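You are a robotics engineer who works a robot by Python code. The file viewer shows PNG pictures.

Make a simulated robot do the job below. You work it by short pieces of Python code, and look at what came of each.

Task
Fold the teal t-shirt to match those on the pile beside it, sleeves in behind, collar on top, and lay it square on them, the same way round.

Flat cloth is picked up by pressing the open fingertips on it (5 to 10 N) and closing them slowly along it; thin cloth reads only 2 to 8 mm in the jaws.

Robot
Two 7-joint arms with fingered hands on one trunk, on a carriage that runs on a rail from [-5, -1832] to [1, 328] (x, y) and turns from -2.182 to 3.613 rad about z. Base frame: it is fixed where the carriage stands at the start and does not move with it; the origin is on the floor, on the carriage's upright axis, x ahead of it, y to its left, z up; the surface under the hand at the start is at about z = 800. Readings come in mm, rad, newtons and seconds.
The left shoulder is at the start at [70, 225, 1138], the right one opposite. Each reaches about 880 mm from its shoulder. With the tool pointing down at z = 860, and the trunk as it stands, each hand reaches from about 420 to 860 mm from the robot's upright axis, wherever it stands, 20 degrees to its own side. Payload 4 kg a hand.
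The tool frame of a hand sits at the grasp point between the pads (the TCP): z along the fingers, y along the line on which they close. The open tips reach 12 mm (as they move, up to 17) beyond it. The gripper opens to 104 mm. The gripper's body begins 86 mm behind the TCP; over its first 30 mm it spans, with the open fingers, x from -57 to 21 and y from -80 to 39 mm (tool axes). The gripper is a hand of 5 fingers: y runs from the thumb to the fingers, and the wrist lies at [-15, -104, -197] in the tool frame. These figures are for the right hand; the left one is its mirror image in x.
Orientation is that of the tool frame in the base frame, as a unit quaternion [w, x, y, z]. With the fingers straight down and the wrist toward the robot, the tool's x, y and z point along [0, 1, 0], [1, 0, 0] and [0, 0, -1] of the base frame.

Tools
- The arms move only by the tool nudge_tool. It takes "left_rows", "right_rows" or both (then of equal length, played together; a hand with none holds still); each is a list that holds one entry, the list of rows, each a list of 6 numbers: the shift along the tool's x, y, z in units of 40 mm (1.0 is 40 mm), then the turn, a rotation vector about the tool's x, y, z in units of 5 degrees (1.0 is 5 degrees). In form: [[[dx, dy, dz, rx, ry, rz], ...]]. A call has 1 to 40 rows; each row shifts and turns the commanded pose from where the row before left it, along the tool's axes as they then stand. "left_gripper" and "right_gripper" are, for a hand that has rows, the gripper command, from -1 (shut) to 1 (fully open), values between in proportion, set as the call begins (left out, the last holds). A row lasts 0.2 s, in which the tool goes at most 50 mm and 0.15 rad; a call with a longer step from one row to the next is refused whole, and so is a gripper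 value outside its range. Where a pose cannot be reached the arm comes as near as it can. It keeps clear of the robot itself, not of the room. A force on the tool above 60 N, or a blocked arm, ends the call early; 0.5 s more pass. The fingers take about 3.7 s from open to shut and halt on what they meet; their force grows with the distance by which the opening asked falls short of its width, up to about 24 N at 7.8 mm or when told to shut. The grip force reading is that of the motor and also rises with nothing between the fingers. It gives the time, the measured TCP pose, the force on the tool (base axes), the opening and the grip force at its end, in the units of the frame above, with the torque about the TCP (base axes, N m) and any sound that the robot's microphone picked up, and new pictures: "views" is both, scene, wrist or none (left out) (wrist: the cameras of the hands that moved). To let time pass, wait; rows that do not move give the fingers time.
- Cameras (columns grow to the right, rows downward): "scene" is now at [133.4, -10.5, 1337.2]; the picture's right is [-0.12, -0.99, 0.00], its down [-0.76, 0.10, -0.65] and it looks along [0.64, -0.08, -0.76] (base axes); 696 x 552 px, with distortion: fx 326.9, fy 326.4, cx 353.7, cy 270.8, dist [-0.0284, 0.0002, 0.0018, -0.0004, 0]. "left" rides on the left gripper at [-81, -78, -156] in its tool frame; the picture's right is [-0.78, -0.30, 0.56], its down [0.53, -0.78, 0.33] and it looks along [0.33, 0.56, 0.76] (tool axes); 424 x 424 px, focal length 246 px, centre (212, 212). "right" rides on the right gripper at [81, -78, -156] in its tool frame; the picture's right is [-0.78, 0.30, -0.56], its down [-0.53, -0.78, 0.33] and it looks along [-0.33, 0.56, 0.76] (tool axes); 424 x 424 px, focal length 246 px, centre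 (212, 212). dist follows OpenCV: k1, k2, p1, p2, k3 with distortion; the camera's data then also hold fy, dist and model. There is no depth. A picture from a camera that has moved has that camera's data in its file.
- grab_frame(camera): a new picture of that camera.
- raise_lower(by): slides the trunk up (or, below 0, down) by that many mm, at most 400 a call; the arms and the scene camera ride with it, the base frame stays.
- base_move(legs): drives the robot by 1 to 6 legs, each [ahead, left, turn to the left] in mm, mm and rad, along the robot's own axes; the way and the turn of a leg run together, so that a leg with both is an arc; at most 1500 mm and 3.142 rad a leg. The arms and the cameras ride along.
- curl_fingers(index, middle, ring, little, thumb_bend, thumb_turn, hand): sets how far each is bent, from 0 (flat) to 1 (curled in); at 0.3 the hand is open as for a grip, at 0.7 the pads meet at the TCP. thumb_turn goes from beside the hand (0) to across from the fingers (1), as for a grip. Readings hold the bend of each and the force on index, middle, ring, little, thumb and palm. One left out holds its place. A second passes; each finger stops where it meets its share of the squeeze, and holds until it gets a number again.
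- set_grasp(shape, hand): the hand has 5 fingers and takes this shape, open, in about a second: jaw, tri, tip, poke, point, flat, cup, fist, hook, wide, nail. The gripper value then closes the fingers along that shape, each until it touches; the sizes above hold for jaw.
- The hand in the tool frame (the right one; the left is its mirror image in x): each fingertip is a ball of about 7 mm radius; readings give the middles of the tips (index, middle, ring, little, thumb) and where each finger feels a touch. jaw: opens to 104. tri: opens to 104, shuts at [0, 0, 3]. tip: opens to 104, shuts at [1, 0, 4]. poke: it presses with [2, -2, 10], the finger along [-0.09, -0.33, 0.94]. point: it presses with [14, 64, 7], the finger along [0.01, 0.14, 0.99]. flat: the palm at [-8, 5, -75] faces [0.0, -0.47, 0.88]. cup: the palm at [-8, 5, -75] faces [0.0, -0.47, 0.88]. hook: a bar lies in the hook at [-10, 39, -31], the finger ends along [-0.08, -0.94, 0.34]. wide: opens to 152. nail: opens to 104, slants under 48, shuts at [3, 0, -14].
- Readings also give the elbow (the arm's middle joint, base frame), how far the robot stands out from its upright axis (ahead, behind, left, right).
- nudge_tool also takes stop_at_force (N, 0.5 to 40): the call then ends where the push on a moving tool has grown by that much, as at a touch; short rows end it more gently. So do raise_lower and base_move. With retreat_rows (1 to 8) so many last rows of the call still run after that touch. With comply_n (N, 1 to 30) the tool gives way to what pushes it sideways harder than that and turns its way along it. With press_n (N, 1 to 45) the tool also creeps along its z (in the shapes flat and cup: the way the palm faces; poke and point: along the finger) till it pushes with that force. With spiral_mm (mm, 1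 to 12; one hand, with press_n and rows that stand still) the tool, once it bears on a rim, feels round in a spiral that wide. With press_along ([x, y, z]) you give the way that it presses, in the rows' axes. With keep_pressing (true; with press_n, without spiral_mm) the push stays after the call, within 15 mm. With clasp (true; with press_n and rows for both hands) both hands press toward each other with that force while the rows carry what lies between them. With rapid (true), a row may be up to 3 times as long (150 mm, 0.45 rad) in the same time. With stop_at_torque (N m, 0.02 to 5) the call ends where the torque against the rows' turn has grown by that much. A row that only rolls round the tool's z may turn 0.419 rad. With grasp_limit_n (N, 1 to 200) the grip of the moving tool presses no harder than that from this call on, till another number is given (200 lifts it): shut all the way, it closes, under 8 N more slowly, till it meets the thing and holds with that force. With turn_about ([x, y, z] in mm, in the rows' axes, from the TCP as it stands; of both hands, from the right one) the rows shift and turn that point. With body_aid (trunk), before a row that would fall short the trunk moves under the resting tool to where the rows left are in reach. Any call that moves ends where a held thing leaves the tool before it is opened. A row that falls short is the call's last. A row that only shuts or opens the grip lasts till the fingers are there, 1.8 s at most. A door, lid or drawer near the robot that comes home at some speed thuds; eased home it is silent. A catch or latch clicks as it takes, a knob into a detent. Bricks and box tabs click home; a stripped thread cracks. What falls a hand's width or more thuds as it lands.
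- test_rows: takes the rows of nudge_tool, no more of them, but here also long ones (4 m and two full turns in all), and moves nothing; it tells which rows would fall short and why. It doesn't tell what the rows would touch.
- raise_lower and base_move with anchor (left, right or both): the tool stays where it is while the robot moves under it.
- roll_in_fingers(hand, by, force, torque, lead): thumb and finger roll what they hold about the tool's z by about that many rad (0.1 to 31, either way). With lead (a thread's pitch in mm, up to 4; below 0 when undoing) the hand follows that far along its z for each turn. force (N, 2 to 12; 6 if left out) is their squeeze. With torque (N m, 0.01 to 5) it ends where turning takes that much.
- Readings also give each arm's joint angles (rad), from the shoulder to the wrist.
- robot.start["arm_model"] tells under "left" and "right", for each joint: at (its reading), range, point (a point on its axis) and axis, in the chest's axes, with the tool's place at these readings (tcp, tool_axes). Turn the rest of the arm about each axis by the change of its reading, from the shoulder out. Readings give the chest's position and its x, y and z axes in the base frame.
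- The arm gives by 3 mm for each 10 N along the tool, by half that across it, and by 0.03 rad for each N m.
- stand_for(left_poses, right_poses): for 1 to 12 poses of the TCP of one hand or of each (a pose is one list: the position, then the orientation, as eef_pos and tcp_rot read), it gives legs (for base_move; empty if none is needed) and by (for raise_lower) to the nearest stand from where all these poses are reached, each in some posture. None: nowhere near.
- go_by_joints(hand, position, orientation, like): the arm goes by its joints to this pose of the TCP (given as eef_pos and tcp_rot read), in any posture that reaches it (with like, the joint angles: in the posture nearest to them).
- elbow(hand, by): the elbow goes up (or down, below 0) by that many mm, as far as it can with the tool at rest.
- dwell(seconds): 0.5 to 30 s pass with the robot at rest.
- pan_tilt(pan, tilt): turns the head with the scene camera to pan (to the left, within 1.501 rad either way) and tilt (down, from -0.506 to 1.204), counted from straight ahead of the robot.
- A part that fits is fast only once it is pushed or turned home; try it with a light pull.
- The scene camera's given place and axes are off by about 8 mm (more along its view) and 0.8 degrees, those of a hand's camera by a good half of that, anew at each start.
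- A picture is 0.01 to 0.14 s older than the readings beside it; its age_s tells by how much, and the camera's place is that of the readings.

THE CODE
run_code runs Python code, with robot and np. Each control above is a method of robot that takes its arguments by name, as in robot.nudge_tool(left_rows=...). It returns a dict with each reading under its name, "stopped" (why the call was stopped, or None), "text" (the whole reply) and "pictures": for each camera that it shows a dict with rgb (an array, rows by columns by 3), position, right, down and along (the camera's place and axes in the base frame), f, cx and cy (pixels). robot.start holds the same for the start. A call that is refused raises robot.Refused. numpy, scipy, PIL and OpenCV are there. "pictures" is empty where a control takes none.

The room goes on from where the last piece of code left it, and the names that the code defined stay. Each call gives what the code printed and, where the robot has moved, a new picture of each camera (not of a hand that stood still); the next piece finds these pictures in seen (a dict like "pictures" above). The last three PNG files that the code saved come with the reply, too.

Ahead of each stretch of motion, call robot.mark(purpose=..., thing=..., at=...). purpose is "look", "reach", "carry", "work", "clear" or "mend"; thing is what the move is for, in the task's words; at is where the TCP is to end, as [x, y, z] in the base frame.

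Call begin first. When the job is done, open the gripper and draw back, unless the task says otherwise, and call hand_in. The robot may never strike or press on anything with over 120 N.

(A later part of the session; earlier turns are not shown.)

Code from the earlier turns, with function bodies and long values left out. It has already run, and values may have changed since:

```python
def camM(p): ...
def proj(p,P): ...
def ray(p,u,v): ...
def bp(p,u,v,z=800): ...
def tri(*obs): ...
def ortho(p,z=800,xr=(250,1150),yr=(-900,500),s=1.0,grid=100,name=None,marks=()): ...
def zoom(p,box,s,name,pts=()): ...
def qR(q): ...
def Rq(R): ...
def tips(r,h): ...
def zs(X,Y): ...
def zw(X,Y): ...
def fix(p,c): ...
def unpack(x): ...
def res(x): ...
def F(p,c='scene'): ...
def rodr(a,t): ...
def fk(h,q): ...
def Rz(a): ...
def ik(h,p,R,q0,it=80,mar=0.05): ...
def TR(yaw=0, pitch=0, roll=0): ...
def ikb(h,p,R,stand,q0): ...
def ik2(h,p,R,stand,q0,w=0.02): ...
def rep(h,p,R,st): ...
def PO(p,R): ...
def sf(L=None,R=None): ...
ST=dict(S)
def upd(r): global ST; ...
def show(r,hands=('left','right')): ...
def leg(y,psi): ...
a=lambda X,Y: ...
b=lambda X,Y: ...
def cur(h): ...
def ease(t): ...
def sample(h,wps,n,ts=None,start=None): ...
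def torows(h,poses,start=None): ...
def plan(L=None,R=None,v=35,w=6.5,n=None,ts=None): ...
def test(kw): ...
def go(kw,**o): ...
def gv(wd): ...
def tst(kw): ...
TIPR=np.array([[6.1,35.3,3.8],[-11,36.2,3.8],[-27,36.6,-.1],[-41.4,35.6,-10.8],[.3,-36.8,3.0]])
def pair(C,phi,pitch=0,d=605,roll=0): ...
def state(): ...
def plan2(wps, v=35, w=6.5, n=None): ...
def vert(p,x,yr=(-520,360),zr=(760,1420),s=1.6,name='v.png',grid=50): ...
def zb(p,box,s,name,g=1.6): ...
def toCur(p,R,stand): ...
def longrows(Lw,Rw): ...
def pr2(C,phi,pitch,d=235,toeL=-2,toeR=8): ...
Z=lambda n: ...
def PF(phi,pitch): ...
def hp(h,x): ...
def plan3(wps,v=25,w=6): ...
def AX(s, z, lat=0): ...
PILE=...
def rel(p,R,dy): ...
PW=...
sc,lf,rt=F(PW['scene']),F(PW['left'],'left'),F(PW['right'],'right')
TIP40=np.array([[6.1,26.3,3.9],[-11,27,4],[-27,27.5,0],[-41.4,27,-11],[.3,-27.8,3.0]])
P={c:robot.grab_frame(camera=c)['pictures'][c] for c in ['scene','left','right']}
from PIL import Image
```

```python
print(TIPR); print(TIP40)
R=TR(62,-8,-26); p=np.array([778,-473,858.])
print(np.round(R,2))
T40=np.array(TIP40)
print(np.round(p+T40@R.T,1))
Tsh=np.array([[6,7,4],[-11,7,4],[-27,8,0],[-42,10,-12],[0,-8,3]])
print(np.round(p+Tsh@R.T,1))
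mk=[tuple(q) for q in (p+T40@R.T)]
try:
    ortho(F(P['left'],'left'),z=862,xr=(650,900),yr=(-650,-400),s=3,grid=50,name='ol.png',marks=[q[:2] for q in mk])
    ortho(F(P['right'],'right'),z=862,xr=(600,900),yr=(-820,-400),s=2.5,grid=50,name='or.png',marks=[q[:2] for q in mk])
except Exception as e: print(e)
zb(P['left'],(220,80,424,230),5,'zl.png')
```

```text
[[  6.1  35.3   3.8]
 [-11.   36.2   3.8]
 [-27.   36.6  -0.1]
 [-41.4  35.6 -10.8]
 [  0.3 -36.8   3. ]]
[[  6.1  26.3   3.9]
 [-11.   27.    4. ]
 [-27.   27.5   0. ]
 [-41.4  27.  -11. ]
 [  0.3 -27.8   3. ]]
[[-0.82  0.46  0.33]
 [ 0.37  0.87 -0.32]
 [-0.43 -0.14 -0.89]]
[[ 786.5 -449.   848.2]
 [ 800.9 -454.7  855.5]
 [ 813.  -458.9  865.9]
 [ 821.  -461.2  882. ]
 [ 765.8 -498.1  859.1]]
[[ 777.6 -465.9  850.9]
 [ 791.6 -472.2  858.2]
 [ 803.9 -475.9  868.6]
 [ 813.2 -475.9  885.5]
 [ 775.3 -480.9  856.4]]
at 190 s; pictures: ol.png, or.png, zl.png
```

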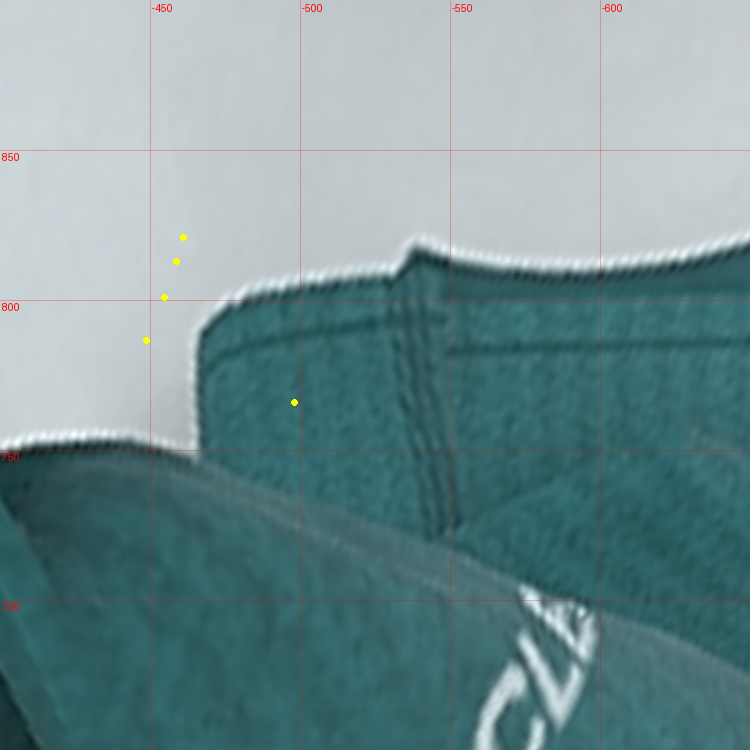

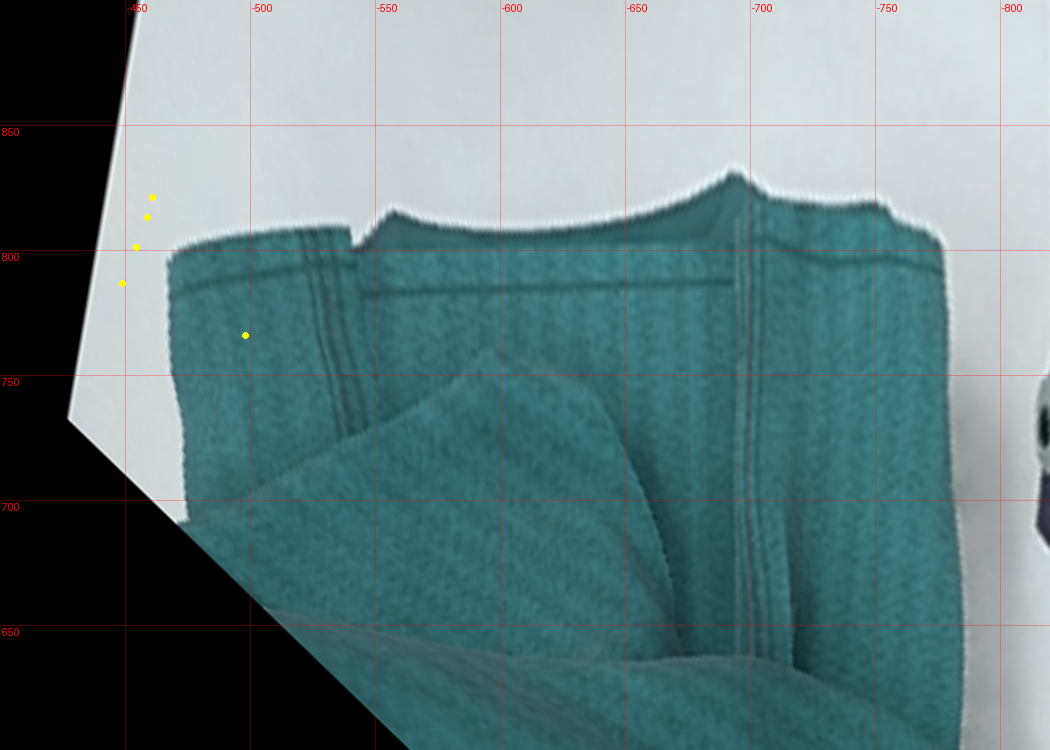

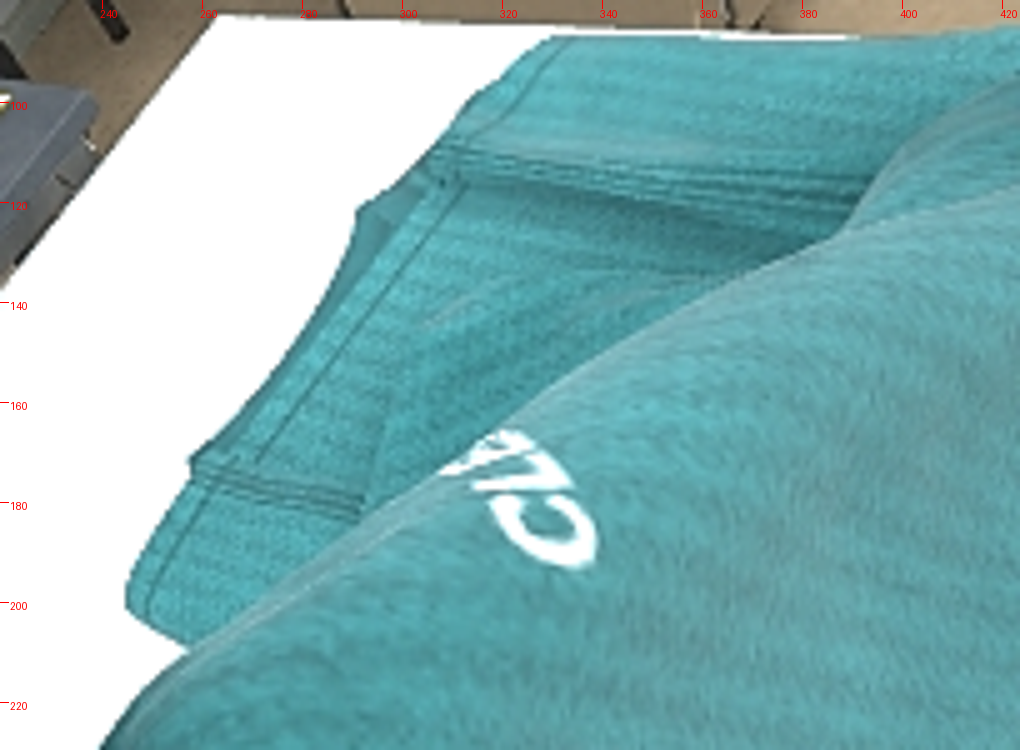

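```python
ps,pl,pr=F(P['scene']),F(P['left'],'left'),F(P['right'],'right')
print('C letter',tri((ps,333.5,197),(pl,330,186)))
print(ST.keys())
print({k:ST[k] for k in ST if k not in ('text','pictures')})
for psi in [0,8,15,22]:
    st=(-507.8,psi,1130)
    print('psi',psi)
    print(' L',rep('left',cur('left')[0],cur('left')[1],st))
    for y,pi_,ro in [(62,-4,-26),(75,-4,-20),(85,-4,-15),(90,-4,-10)]:
        print(' R',y,pi_,ro,rep('right',np.array([776,-472,859.]),TR(y,pi_,ro),st))
```

```text
C letter (array([ 531.623, -489.466, 1057.258]), [0.5, 0.5])
dict_keys(['stopped', 'text', 'time_s', 'left_eef_pos', 'left_tcp_rot', 'left_force', 'left_wrist_torque', 'left_grip_width', 'left_gripper_force', 'left_shape', 'left_bend', 'left_finger forces', 'left_fingertips', 'left_joint angles', 'left_elbow', 'right_eef_pos', 'right_tcp_rot', 'right_force', 'right_wrist_torque', 'right_grip_width', 'right_gripper_force', 'right_shape', 'right_bend', 'right_finger forces', 'right_fingertips', 'right_joint angles', 'right_elbow', 'trunk travel left (down, up)', 'robot x, y, heading', 'stands out', 'chest position', 'chest axes', 'head pan, tilt', 'pictures', 'arm_model', "left joints allow a turn about the tool's z of", 'left hand out of reach, approached as far as the arm can', 'stopped in row 6 (left hand)', 'left_mean force', 'right_mean force', "right joints allow a turn about the tool's z of", 'stopped in row 7 (right hand)', 'stopped in row 8 (right hand)'])
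{'stopped': None, 'time_s': 188.2, 'left_eef_pos': [544.5, -385.5, 1104.0], 'left_tcp_rot': [0.07, 0.841, 0.535, 0.049], 'left_force': [0.5, -0.1, -0.4], 'left_wrist_torque': [0.01, 0.07, -0.05], 'left_grip_width': 0.0, 'left_gripper_force': 24.4, 'left_shape': 'jaw', 'left_bend': [0.69, 0.7, 0.72, 0.72, 0.69, 1.0], 'left_finger forces': [0.0, 0.0, 0.0, 0.0, 0.0, 0.1], 'left_fingertips': [[-6.9, 3.5, 4.5], [9.7, 5.3, 4.7], [28.0, 0.1, 1.1], [42.1, 1.0, -12.2], [0.9, -10.6, 3.3]], 'left_joint angles': [1.316, 0.658, -0.738, 2.004, 1.079, -1.644, 0.618], 'left_elbow': [341.0, -85.0, 1075.0], 'right_eef_pos': [558.6, -791.4, 1011.3], 'right_tcp_rot': [0.001, 0.643, 0.766, -0.001], 'right_force': [0.0, -0.6, 0.6], 'right_wrist_torque': [0.06, 0.02, 0.03], 'right_grip_width': 50.4, 'right_gripper_force': 0.1, 'right_shape': 'jaw', 'right_bend': [0.5, 0.5, 0.5, 0.5, 0.51, 1.0], 'right_finger forces': [0.0, 0.1, 0.1, 0.1, 0.0, 0.1], 'right_fingertips': [[6.0, 33.1, 3.5], [-11.2, 32.5, 4.5], [-27.5, 34.0, -0.5], [-42.2, 36.0, -11.9], [-0.2, -34.4, 2.9]], 'right_joint angles': [1.742, 1.152, -1.538, 1.934, 1.318, -1.199, 0.661], 'right_elbow': [222.0, -1035.0, 1158.0], 'trunk travel left (down, up)': [-625.0, 315.0], 'robot x, y, heading': [-6.9, -507.8, -0.001], 'stands out': [630.0, 230.0, 1060.0, 1540.0], 'chest position': [-1.7, -507.0, 1130.5], 'chest axes': [[1.0, -0.0008, -0.0001], [0.0008, 1.0, 0.0], [0.0001, 0.0, 1.0]], 'head pan, tilt': [0.0, 0.848], 'arm_model': {'left': {'at': [1.46608, 0.78575, -1.12364, 2.19754, 1.08315, -1.75877, 1.24617], 'range': [[-1.15192, 2.96706], [-0.40143, 2.56563], [-2.56563, 2.56563], [0.03491, 2.51327], [-2.86234, 2.86234], [-2.00713, 2.00713], [-3.00197, 3.00197]], 'point': [[70.0, 155.0, 0.0], [70.0, 225.0, 0.0], [141.7, 297.1, -7.5],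 [322.6, 452.8, -17.8], [356.1, 361.4, 19.8], [386.1, 158.8, 93.3], [419.2, 158.8, 49.4]], 'axis': [[0.0, -1.0, 0.0], [0.1045, 0.0, 0.9945], [-0.7029, -0.7074, 0.0738], [0.21, -0.3056, -0.9287], [-0.1382, 0.9311, -0.3377], [-0.7567, -0.3192, -0.5705], [-0.6019, -0.0005, 0.7986]], 'slides': [False, False, False, False, False, False, False], 'tcp': [490.6, 143.9, -103.9], 'tool_axes': [[-0.0006, 1.0, 0.0002], [1.0, 0.0006, 0.0001], [0.0001, 0.0002, -1.0]]}, 'right': {'at': [1.16431, 1.15838, -0.63408, 2.16438, -1.90974, 1.70658, -2.34485], 'range': [[-1.15192, 2.96706], [-0.40143, 2.56563], [-2.56563, 2.56563], [0.03491, 2.51327], [-2.86234, 2.86234], [-2.00713, 2.00713], [-3.00197, 3.00197]], 'point': [[70.0, -155.0, 0.0], [70.0, -225.0, 0.0], [107.5, -318.5, -16.2], [211.5, -531.7, -43.4], [275.0, -471.6, 13.6], [377.6, -317.3, 127.6], [410.7, -317.3, 83.7]], 'axis': [[0.0, -1.0, 0.0], [-0.3953, 0.0, -0.9186], [0.3682, -0.9161, -0.1585], [-0.4438, -0.3229, 0.8359], [0.4713, 0.7093, 0.5242], [-0.5713, 0.6983, -0.4313], [0.602, -0.0007, -0.7985]], 'slides': [False, False, False, False, False, False, False], 'tcp': [482.0, -302.5, -69.6], 'tool_axes': [[-0.0003, 1.0, -0.0011], [1.0, 0.0003, 0.0002], [0.0002, -0.0011, -1.0]]}}, "left joints allow a turn about the tool's z of": [3.316, -2.793], 'left hand out of reach, approached as far as the arm can': "row 1 (row 1: the arm would meet the robot's body; short by 8.0 mm and 0.0 rad)", 'stopped in row 6 (left hand)': "the force on the tool changed by as much as was asked; the commanded pose now lies on the row's line, as far along as the tool got", 'left_mean force': [-0.74, -1.48, 1.84], 'right_mean force': [-0.2, -0.6, 0.47], "right joints allow a turn about the tool's z of": [2.793, -3.142], 'stopped in row 7 (right hand)':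 "the force on the tool changed by as much as was asked; the commanded pose now lies on the row's line, as far along as the tool got", 'stopped in row 8 (right hand)': "the force on the tool changed by as much as was asked; the commanded pose now lies on the row's line, as far along as the tool got"}
psi 0
 L L e0/0.00 q[ 1.8  0.9 -1.4  2.   1.3 -1.3  0.8] sw389 el[ 299.  -37. 1187.] wr_r468
 R 62 -4 -26 R e0/0.00 q[ 1.4 -0.1 -1.3  0.6  1.1 -0.8 -0.6] sw641 el[ 402. -696. 1063.] wr_r669
 R 75 -4 -20 R e1/0.00 q[ 1.4 -0.2 -1.1  0.2  1.4 -0.9 -1.2] sw661 el[ 396. -644. 1088.] wr_r701
 R 85 -4 -15 R e18/0.04 q[ 1.4 -0.2 -1.   0.1  1.4 -1.1 -1.4] sw661 el[ 397. -646. 1093.] wr_r708
 R 90 -4 -10 R e33/0.08 q[ 1.4 -0.2 -1.2  0.1  1.7 -1.1 -1.5] sw661 el[ 399. -650. 1095.] wr_r711
psi 8
 L L e0/0.00 q[ 1.8  0.7 -1.4  1.9  1.3 -1.2  0.7] sw419 el[ 281.  -44. 1191.] wr_r468
 R 62 -4 -26 R e0/0.00 q[ 1.3  0.2 -1.2  0.9  1.  -0.9 -0.4] sw608 el[ 430. -732. 1044.] wr_r669
 R 75 -4 -20 R e0/0.00 q[ 1.3  0.2 -1.2  0.7  1.3 -1.  -0.9] sw630 el[ 432. -720. 1050.] wr_r702
 R 85 -4 -15 R e0/0.00 q[ 1.4  0.1 -1.   0.4  1.5 -1.1 -1.3] sw655 el[ 433. -675. 1071.] wr_r733
 R 90 -4 -10 R e11/0.03 q[ 1.4 -0.  -1.1  0.1  1.6 -1.2 -1.5] sw661 el[ 430. -641. 1095.] wr_r742
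psi 15
 L L e0/0.00 q[ 1.8  0.5 -1.4  1.8  1.3 -1.2  0.7] sw446 el[ 263.  -54. 1193.] wr_r468
 R 62 -4 -26 R e0/0.00 q[ 1.2  0.4 -1.2  1.1  0.9 -1.  -0.3] sw580 el[ 449. -752. 1034.] wr_r669
 R 75 -4 -20 R e0/0.00 q[ 1.2  0.4 -1.1  1.   1.2 -1.  -0.7] sw602 el[ 451. -746. 1036.] wr_r702
 R 85 -4 -15 R e0/0.00 q[ 1.3  0.3 -1.   0.8  1.4 -1.1 -1.1] sw628 el[ 455. -721. 1045.] wr_r733
 R 90 -4 -10 R e0/0.00 q[ 1.3  0.2 -1.   0.5  1.5 -1.2 -1.3] sw650 el[ 459. -682. 1064.] wr_r758
psi 22
 L L e0/0.00 q[ 1.8  0.3 -1.3  1.7  1.3 -1.1  0.6] sw473 el[ 244.  -66. 1195.] wr_r468
 R 62 -4 -26 R e0/0.00 q[ 1.2  0.6 -1.2  1.3  0.9 -1.  -0.2] sw553 el[ 467. -767. 1033.] wr_r669
 R 75 -4 -20 R e0/0.00 q[ 1.2  0.6 -1.1  1.2  1.2 -1.  -0.6] sw575 el[ 467. -764. 1033.] wr_r702
 R 85 -4 -15 R e0/0.00 q[ 1.2  0.6 -1.   1.   1.4 -1.1 -1. ] sw601 el[ 472. -745. 1036.] wr_r733
 R 90 -4 -10 R e0/0.00 q[ 1.3  0.5 -1.1  0.8  1.6 -1.2 -1.1] sw624 el[ 480. -724. 1054.] wr_r758
at 190 s; pictures: none, as the robot has not moved
```

```python
import cv2
def tealmask(p):
    a=p['rgb'].astype(float); 
    m=((a[...,1]-a[...,0])>0.28*a[...,1])&(a[...,1]>25)&(a[...,2]>0.75*a[...,1])
    return cv2.morphologyEx(m.astype(np.uint8),cv2.MORPH_CLOSE,np.ones((9,9),np.uint8))>0
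def projn(p,X):
    d=X-np.array(p['position']); z=d@np.array(p['along']); u=d@np.array(p['right'])/z; v=d@np.array(p['down'])/z
    if 'dist' in p and p['dist'] is not None:
        k=p['dist']; r2=u*u+v*v; g=1+k[0]*r2+k[1]*r2*r2; u,v=u*g,v*g
    return u*p['f']+p['cx'],v*p['f']+p['cy'],z
xs=np.arange(450,860,10);ys=np.arange(-820,-330,10);zs=np.arange(860,1130,5)
G=np.stack(np.meshgrid(xs,ys,zs,indexing='ij'),-1).reshape(-1,3).astype(float)
ok=np.ones(len(G),bool)
for p in (ps,pl,pr):
    m=tealmask(p);u,v,z=projn(p,G);H_,W_=m.shape
    ins=(u>=0)&(u<W_-1)&(v>=0)&(v<H_-1)&(z>0)
    o=np.ones(len(G),bool); o[ins]=m[v[ins].astype(int),u[ins].astype(int)]
    ok&=o
V=ok.reshape(len(xs),len(ys),len(zs))
Hm=np.where(V.any(2),zs[(len(zs)-1-np.argmax(V[:,:,::-1],2))],0)
print('     ',' '.join('%5d'%y for y in ys[::-1][::3]))
for i in range(len(xs)-1,-1,-2): print('%5d'%xs[i],' '.join('%5d'%h for h in Hm[i,::-1][::3]))
for pose in [TR(82,-4,-17),TR(75,-4,-12),TR(80,-4,-8)]:
    print(np.round(np.array([776,-472,859])+pose@np.array([81,-78,-156])), np.round(np.array([776,-472,859])+pose@np.array([-15,-104,-197])), rep('right',np.array([776,-472,859.]),pose,(-507.8,20,1130)))
```

```text
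-340  -370  -400  -430  -460  -490  -520  -550  -580  -610  -640  -670  -700  -730  -760  -790  -820
  850     0     0     0     0     0     0     0     0     0     0     0     0     0     0     0     0     0
  830     0     0     0     0     0     0     0     0     0     0     0     0     0     0     0     0     0
  810     0     0     0     0     0     0     0     0     0     0     0   860   865   860   860     0     0
  790     0     0     0     0     0   870   875   870   865   865   865   875   880   875   870     0     0
  770   880   875     0     0     0   885   890   885   880   880   885   890   895   890   875     0     0
  750   900   895     0     0     0   885   905   895   895   895   900   905   910   905   880     0     0
  730   920   910   875   885   920   925   915   910   910   905   910   920   920   910   880     0     0
  710   940   930   900   905   945   940   920   925   920   920   925   935   930   910   875     0     0
  690   960   950   925   930   965   955   915   940   935   940   945   945   940   910   875     0     0
  670   980   975   950   950   985   970   960   950   950   950   960   965   940   905   880     0     0
  650   925  1000   970   975  1000   980   970   950   965   965   975   970   940   910   880     0     0
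  630   950  1020   990  1000  1015   995   985   950   980   980   990   970   940   910   885     0     0
  610   985  1040  1020  1020  1030  1010  1000   995   985   995  1000   970   940   915   900     0     0
  590     0  1065  1040  1045  1040  1020  1015  1005  1005  1010  1005   975   945   950   905     0     0
  570     0  1055  1070  1065  1055  1035  1030  1020  1020  1025  1005   975  1000   950   905     0     0
  550     0  1060  1095  1085  1070  1050  1040  1035  1035  1035  1010  1040  1000   955   895     0     0
  530     0  1090  1115  1100  1085  1065  1055  1050  1050  1060  1055  1050  1000   955   895     0     0
  510     0     0  1125  1110  1100  1075  1070  1065  1065  1070  1070  1050  1005   960   900     0     0
  490     0     0  1120  1125  1110  1095  1080  1080  1080  1085  1085  1055  1005   945     0     0     0
  470     0     0  1125  1125  1125  1110  1095  1090  1095  1100  1095  1050  1010     0     0     0     0
  450     0     0     0     0  1125  1125  1110  1105  1110  1115  1105  1055  1005     0     0     0     0
[ 645. -523.  990.] [ 721. -555. 1059.] R e0/0.00 q[ 1.2  0.5 -1.   1.   1.4 -1.1 -0.9] sw599 el[ 465. -748. 1035.] wr_r722
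[ 650. -509. 1000.] [ 727. -552. 1062.] R e0/0.00 q[ 1.2  0.5 -1.1  0.9  1.4 -1.1 -0.7] sw605 el[ 468. -740. 1040.] wr_r728
[ 664. -521. 1007.] [ 748. -558. 1063.] R e0/0.00 q[ 1.3  0.5 -1.   0.8  1.4 -1.2 -0.9] sw624 el[ 472. -721. 1046.] wr_r750
at 190 s; pictures: none, as the robot has not moved
```

```python
robot.mark(purpose='mend',thing='teal t-shirt: reach for its hem corner to refold it',at=[776,-472,859])
print(leg(-507.8,18))
r=robot.base_move(legs=[leg(-507.8,18)],anchor='left'); upd(r); show(r)
print(r['robot x, y, heading'],r['chest position'],r['left_joint angles'],r['right_joint angles'])
```

```text
[0.0, 0.0, 0.3151592653589793]
t 192.9 stopped: None base [-2.4, -507.9, 0.317] chest [-1.7, -506.8, 1130.5]
  left [544.3, -383.7, 1104.0] F [0.2, -0.4, -0.6] w 0.0 gf 23.9 ff [0.1, 0.1, 0.1, 0.0, 0.0, 0.1] q [ 1.4   0.26 -0.88  1.74  1.03 -1.52  0.49]
  right [619.5, -601.8, 1011.4] F [0.1, -0.3, 0.6] w 50.4 gf 0.1 ff [0.0, 0.0, 0.1, 0.0, 0.0, 0.0] q [ 1.74  1.15 -1.54  1.93  1.32 -1.2   0.66]
[-2.4, -507.9, 0.317] [-1.7, -506.8, 1130.5] [1.396, 0.26, -0.881, 1.737, 1.03, -1.52, 0.49] [1.742, 1.152, -1.538, 1.934, 1.318, -1.199, 0.66]
at 193 s; pictures: scene, right
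```

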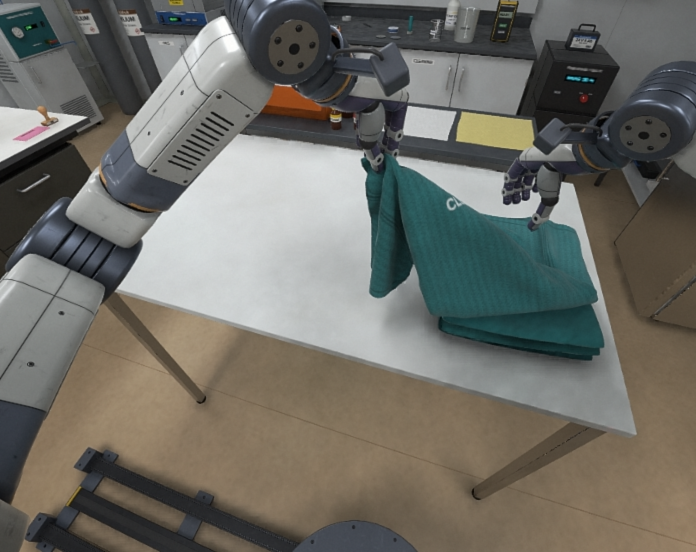

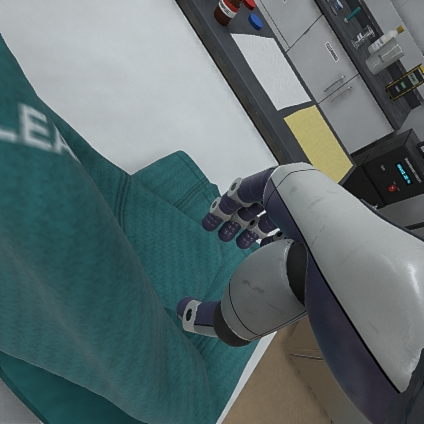

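```python
RH=TR(80,-4,-11)
th=np.array([-0.2,-34.4,2.9]); ix=np.array([6,33.1,3.5])
pH=np.array([767,-498,861.])-RH@th
print(np.round(pH,1), np.round(pH+RH@ix,1))
kw=plan(R=[(np.array([715,-548,995.]),TR(52,0,-4)),(np.array([765,-482,935.]),TR(74,-3,-9)),(pH+[0,0,24],RH)],v=32,w=6.5)
t=tst(kw); print(t, len(kw['right_rows'][0]))
if 'every' in str(t):
    robot.mark(purpose='mend',thing='teal t-shirt: reach for its hem corner to refold it',at=list(pH))
    r=go(kw,views='both')
```

```text
[ 772.3 -463.9  861.4] [ 772.8 -430.8  854.5]
every row is in reach 13
t 196.2 stopped: None base [-2.4, -507.9, 0.315] chest [-1.7, -507.2, 1130.1]
  right [772.3, -464.6, 885.3] F [0.0, -0.3, 1.1] w 50.4 gf 0.1 ff [0.0, 0.0, 0.0, 0.1, 0.0, 0.1] q [ 1.46  0.48 -1.46  0.85  1.75 -1.01 -0.87]
at 196 s; pictures: scene, right
```

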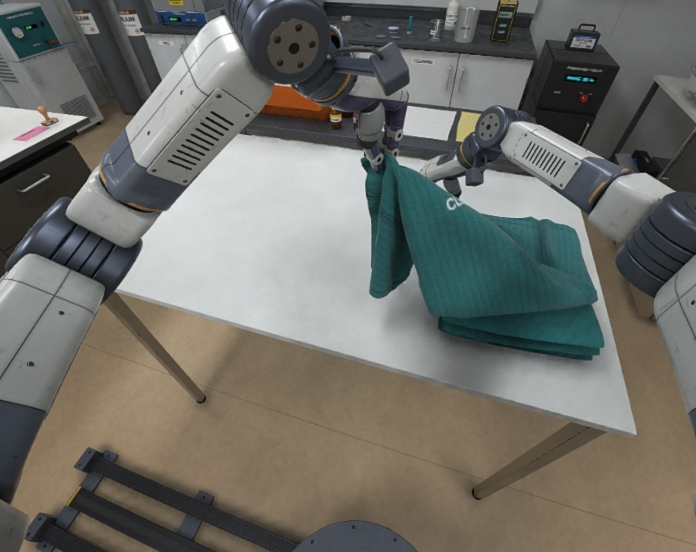

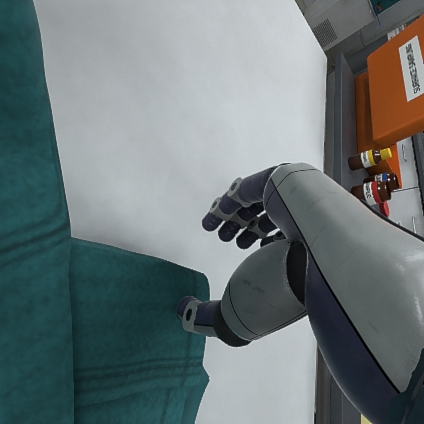

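```python
P={c:robot.grab_frame(camera=c)['pictures'][c] for c in ['left','right']}
pl,pr=F(P['left'],'left'),F(P['right'],'right')
mk=[(pH+RH@th)[:2],(pH+RH@ix)[:2]]
ortho(pr,z=860,xr=(670,860),yr=(-600,-400),s=4,grid=25,name='or.png',marks=mk)
ortho(pl,z=860,xr=(670,860),yr=(-600,-400),s=4,grid=25,name='ol.png',marks=mk)
zb(P['right'],(40,200,260,424),4,'zr.png')
```

```text
at 196 s; pictures: or.png, ol.png, zr.png
```

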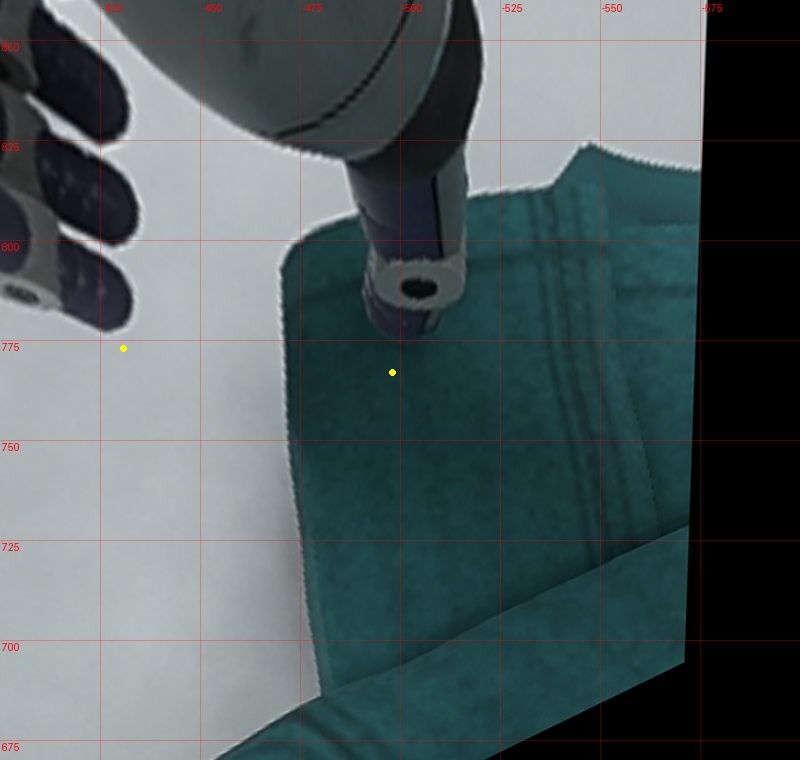

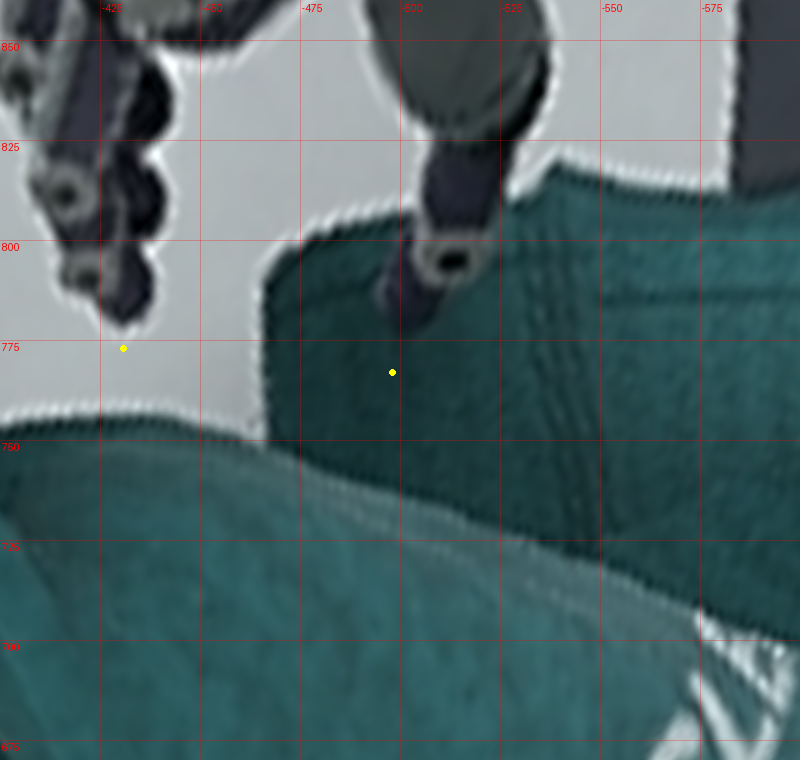

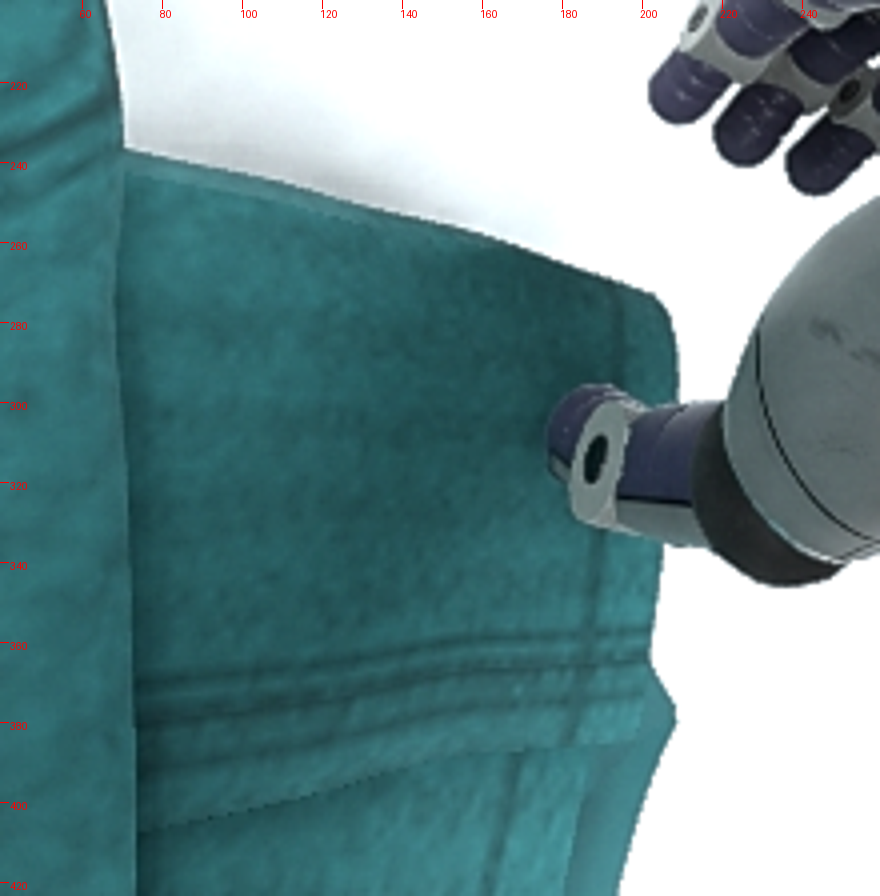

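```python
pH2=np.array([773,-497,861.])-RH@th
kw=plan(R=[(pH2+[0,0,6],RH),(pH2+[0,0,-8],RH)],v=6,w=6.5)
t=tst(kw); print(t, len(kw['right_rows'][0]))
if 'every' in str(t):
    robot.mark(purpose='mend',thing='teal t-shirt: pinch its hem corner at the side fold',at=list(pH2))
    r=go(kw,stop_at_force=2.5,views='wrist')
    print(tips(r,'right'))
```

```text
every row is in reach 8
t 197.9 stopped: stopped in row 6 (right hand): the force on the tool changed by as much as was asked; the commanded pose now lies on the row's line, as far along as the tool got base [-2.4, -507.9, 0.315] chest [-2.1, -507.1, 1130.0]
  right [777.4, -461.8, 871.7] F [-0.1, -0.6, 2.0] w 52.4 gf 0.0 ff [0.0, 0.0, 0.0, 0.1, 0.0, 0.0] q [ 1.44  0.44 -1.44  0.78  1.75 -1.01 -0.92]
[[ 777.798 -428.694  864.796]
 [ 794.546 -432.008  867.186]
 [ 809.7   -432.517  875.126]
 [ 822.239 -431.648  888.986]
 [ 772.511 -496.732  870.713]]
at 198 s; pictures: scene, right
```

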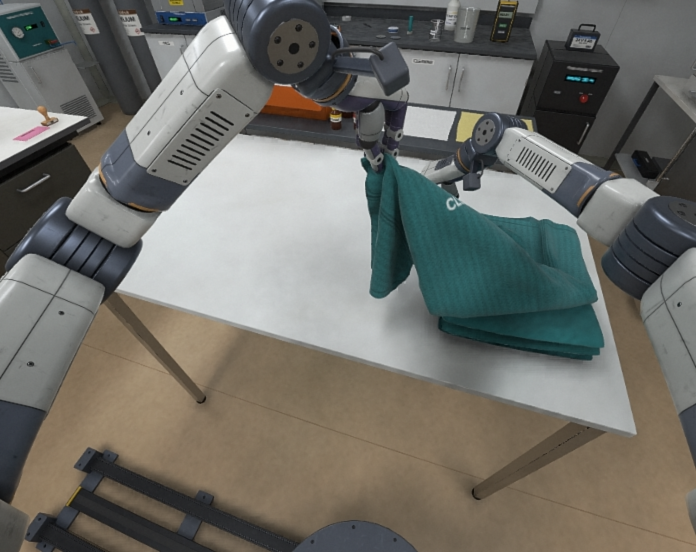

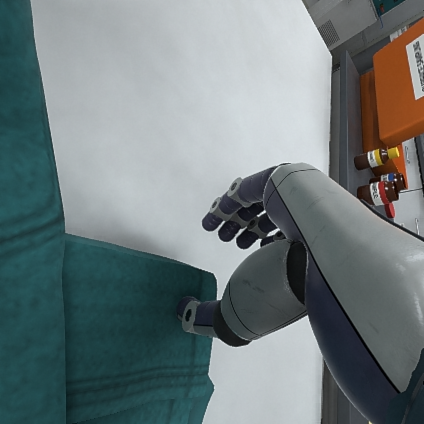

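```python
p0,R0=cur('right')
kw=plan(R=[(p0+np.array([2.3,-26,0]),RH)],v=6.5,w=6.5)
t=tst(kw); print(t, kw)
if 'every' in str(t):
    r=go(kw,press_n=3.5,views='wrist')
    print(tips(r,'right'))
    P={c:robot.grab_frame(camera=c)['pictures'][c] for c in ['left','right']}
    pl,pr=F(P['left'],'left'),F(P['right'],'right')
    ortho(pr,z=863,xr=(670,860),yr=(-600,-400),s=4,grid=25,name='or.png')
    ortho(pl,z=863,xr=(670,860),yr=(-600,-400),s=4,grid=25,name='ol.png')
```

```text
every row is in reach {'right_rows': [[[-0.011473525200979303, -0.04661904535826671, 0.005604309848676401, 0.0005017407250763456, 0.002927262619704504, 0.0038368587799466843], [-0.03159905497821249, -0.12819112754092724, 0.015409399144437974, 0.0013797869939594755, 0.008049972204187572, 0.010551361644852902], [-0.03461225360744839, -0.13981103718376672, 0.01680282469156534, 0.0015052221752288406, 0.008781787859113856, 0.01151057633984025], [-0.03476554721560378, -0.1397739860175423, 0.01679460316202544, 0.0015052221752286426, 0.008781787859113297, 0.011510576339839727], [-0.03200889741688715, -0.12809205014807123, 0.015387404353631876, 0.0013797869939594595, 0.008049972204187374, 0.010551361644853353], [-0.011686412589586848, -0.04656751467872634, 0.005592834430426166, 0.0005017407250763826, 0.002927262619704589, 0.003836858779946456]]]}
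t 200.2 stopped: None base [-2.4, -507.9, 0.315] chest [-2.0, -506.9, 1130.1]
  right [780.3, -487.9, 871.3] F [-0.3, 0.6, 2.5] w 54.5 gf 0.1 ff [0.0, 0.0, 0.1, 0.0, 0.0, 0.1] q [ 1.43  0.49 -1.42  0.79  1.76 -1.03 -0.96]
[[ 780.719 -454.802  864.357]
 [ 797.479 -458.153  866.614]
 [ 812.696 -458.69   874.43 ]
 [ 825.349 -457.835  888.185]
 [ 774.106 -523.473  869.736]]
at 200 s; pictures: scene, right, or.png, ol.png
```

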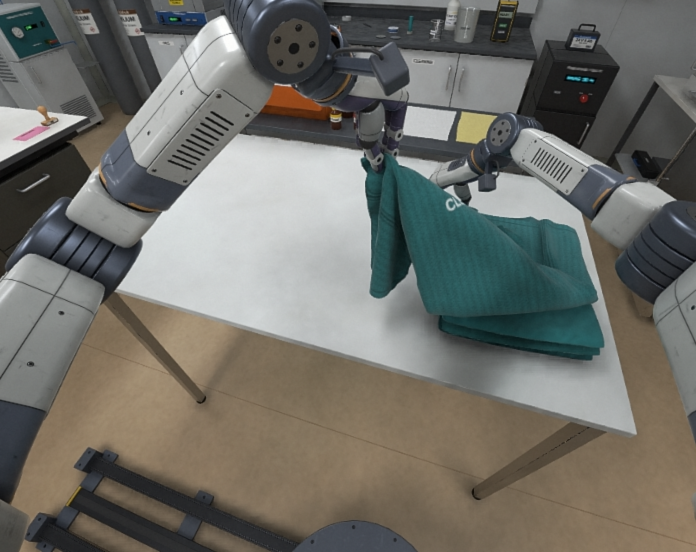

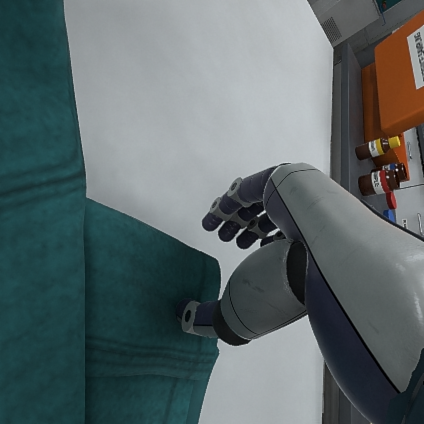

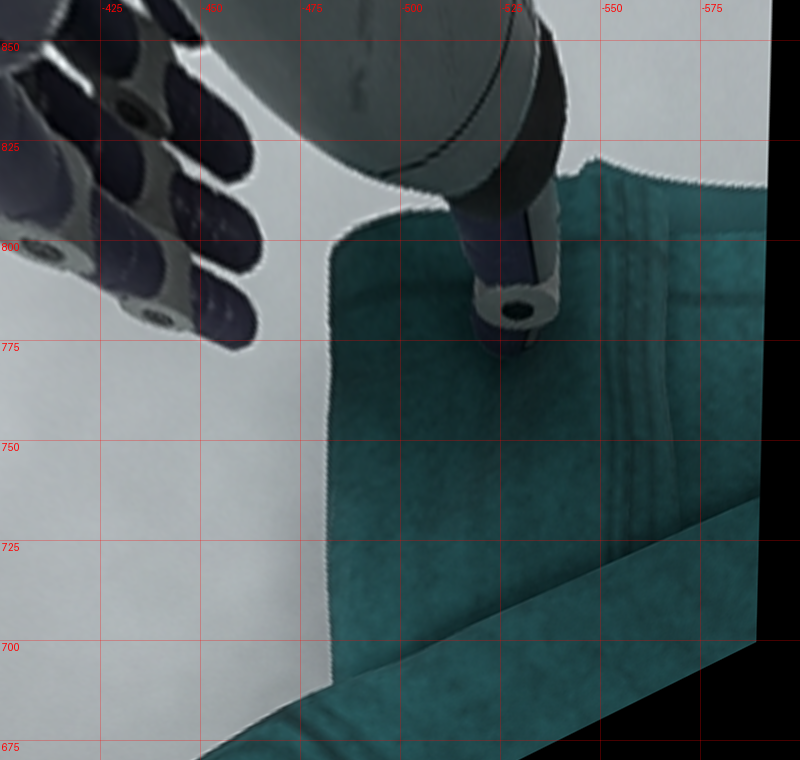

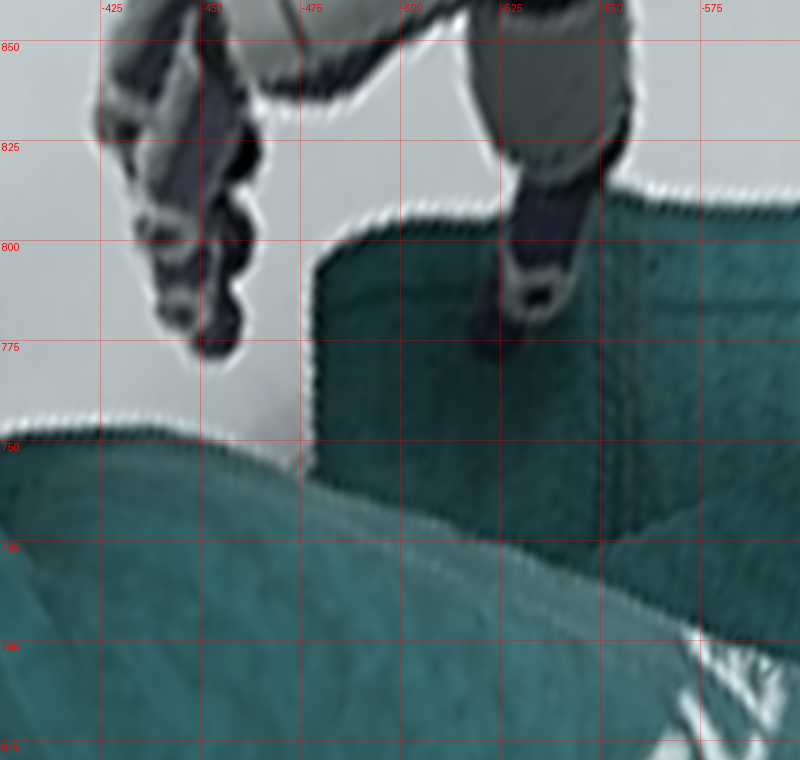

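```python
def thw(w): return np.array([-0.1,-8-0.52*w,3.0])
p0,R0=cur('right'); T=p0+R0@thw(50.4); print(T)
from scipy.spatial.transform import Rotation as Ro, Slerp
def seq(T,Ra,Rb,wa,wb,n,ws=None):
    sl=Slerp([0,1],Ro.from_matrix([Ra,Rb])); out=[]
    for i in range(1,n+1):
        s=i/n; R=sl(s).as_matrix(); w=wa+(wb-wa)*s if ws is None else ws[i-1]
        out.append((T-R@thw(w),R))
    return out
RH2=TR(80,-13,-8)
poses=seq(T,R0,RH2,50.4,36,3)
kw={'right_rows':[torows('right',poses)]}
if np.ndim(kw['right_rows'])==4: kw['right_rows']=kw['right_rows'][0]
print(np.round(kw['right_rows'],2)); t=tst(kw); print(t)
if 'every' in str(t):
    r=go(kw,right_gripper=gv(36),views='wrist')
    print(tips(r,'right'))
    P={c:robot.grab_frame(camera=c)['pictures'][c] for c in ['left','right']}
    zb(P['right'],(100,170,280,350),5,'zr.png')
    zb(P['left'],(200,140,330,250),7,'zl.png')
```

```text
[ 775.079 -521.837  870.858]
[[[ 0.01 -0.06  0.04  0.58  0.18 -0.09]
  [ 0.   -0.06  0.04  0.58  0.18 -0.09]
  [ 0.   -0.06  0.03  0.58  0.18 -0.09]]]
every row is in reach
t 201.3 stopped: None base [-2.4, -507.9, 0.315] chest [-1.9, -506.9, 1130.1]
  right [779.2, -496.6, 867.5] F [-0.6, -1.2, 3.7] w 31.4 gf 5.3 ff [0.0, 0.1, 0.0, 0.0, 0.1, 0.0] q [ 1.47  0.38 -1.47  0.61  1.72 -1.17 -0.96]
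[[ 777.109 -479.105  859.641]
 [ 794.025 -479.322  861.722]
 [ 809.541 -482.778  867.591]
 [ 824.028 -479.601  880.486]
 [ 776.302 -514.461  870.488]]
at 202 s; pictures: scene, right, zr.png, zl.png
```

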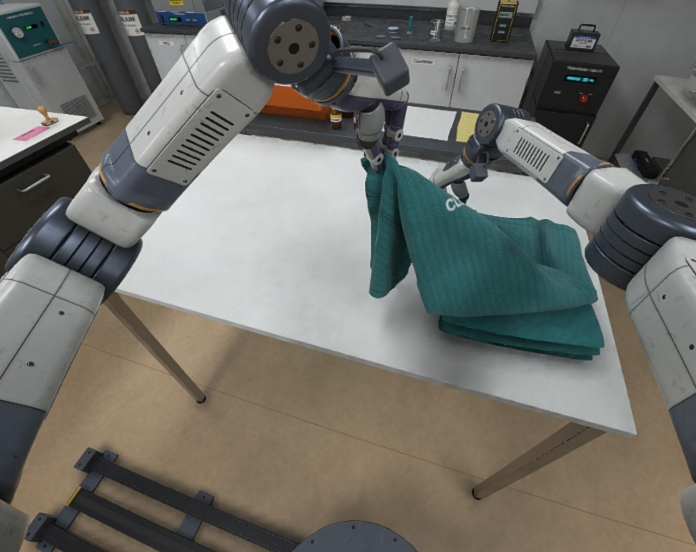

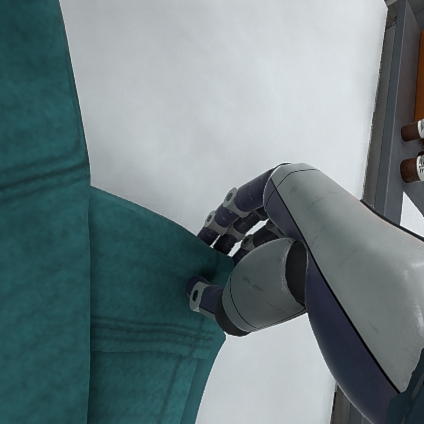

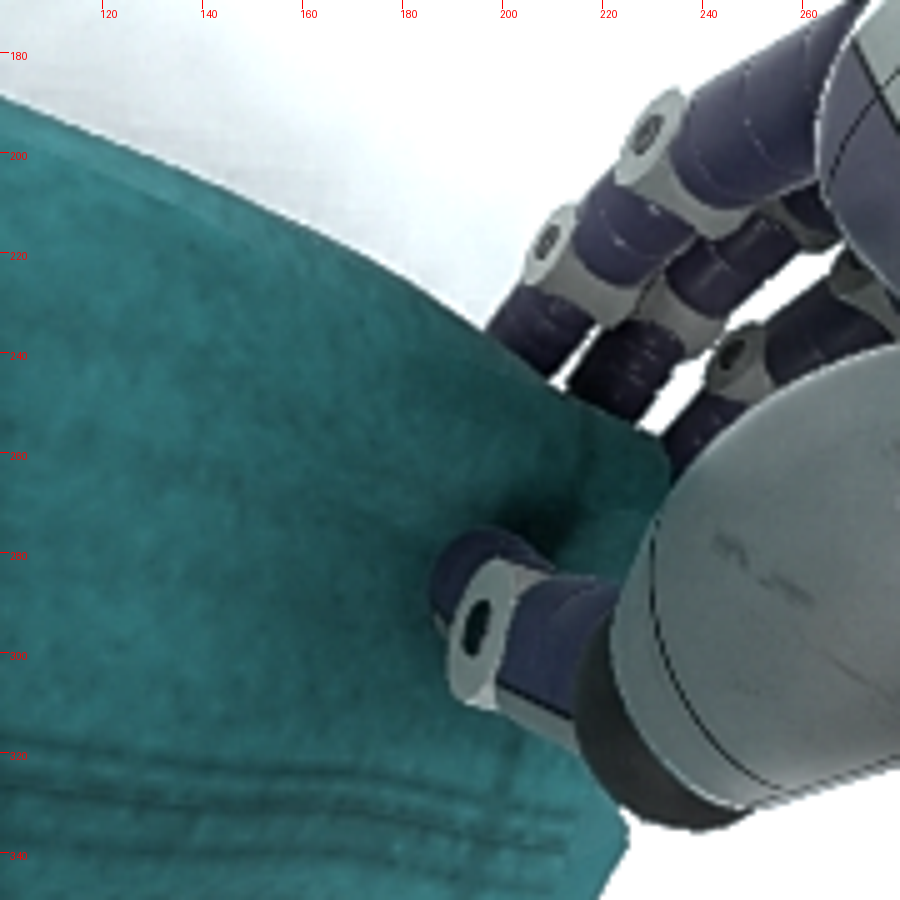

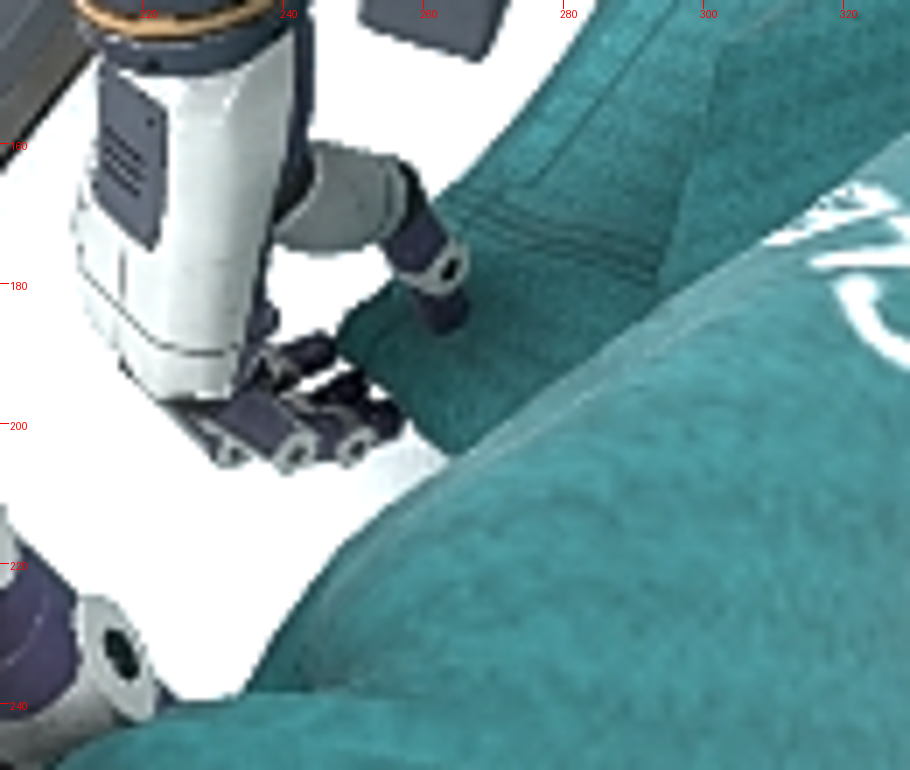

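```python
p0,R0=cur('right'); thn=np.array(r['right_fingertips'][4]); print(r['right_fingertips'])
T=p0+R0@thn
RH3=TR(80,-4,-8)
sl=Slerp([0,1],Ro.from_matrix([R0,RH3])); poses=[]
for s in [0.3,0.6,0.85,1.0]:
    R=sl(s).as_matrix(); tt=thn+(np.array([0,-8,3.])-thn)*s
    poses.append((T+np.array([0,-2,0])*s-R@tt,R))
poses+= [poses[-1]]*3
kw={'right_rows':[torows('right',poses)]}
if np.ndim(kw['right_rows'])==4: kw['right_rows']=kw['right_rows'][0]
print(np.round(kw['right_rows'],2)); t=tst(kw); print(t)
if 'every' in str(t):
    r=go(kw,right_gripper=-1,views='wrist')
    print(tips(r,'right'))
    P={c:robot.grab_frame(camera=c)['pictures'][c] for c in ['left','right']}
    zb(P['right'],(100,170,280,350),5,'zr.png')
    zb(P['left'],(200,140,330,250),7,'zl.png')
```

```text
[[5.6, 18.2, 3.1], [-11.3, 20.4, 2.8], [-27.8, 18.4, -0.5], [-43.3, 21.0, -12.3], [-0.1, -18.3, 1.2]]
[[[-0.01 -0.09 -0.03 -0.54 -0.    0.07]
  [-0.   -0.09 -0.02 -0.54 -0.    0.07]
  [-0.   -0.08 -0.02 -0.45 -0.    0.06]
  [-0.   -0.05 -0.01 -0.27 -0.    0.04]
  [ 0.    0.    0.    0.    0.    0.  ]
  [ 0.    0.    0.    0.    0.    0.  ]
  [ 0.    0.    0.    0.    0.    0.  ]]]
every row is in reach
t 204.0 stopped: None base [-2.4, -507.9, 0.315] chest [-1.8, -507.0, 1130.1]
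  right [777.6, -507.4, 872.8] F [0.1, -0.4, 1.4] w 7.1 gf 16.0 ff [0.0, 0.0, 0.0, 0.0, 0.0, 0.0] q [ 1.42  0.52 -1.39  0.78  1.78 -1.09 -0.98]
[[ 773.22  -496.632  867.291]
 [ 791.267 -500.36   869.91 ]
 [ 805.788 -507.82   875.674]
 [ 818.031 -505.929  889.79 ]
 [ 775.256 -513.95   872.209]]
at 204 s; pictures: scene, right, zr.png, zl.png
```

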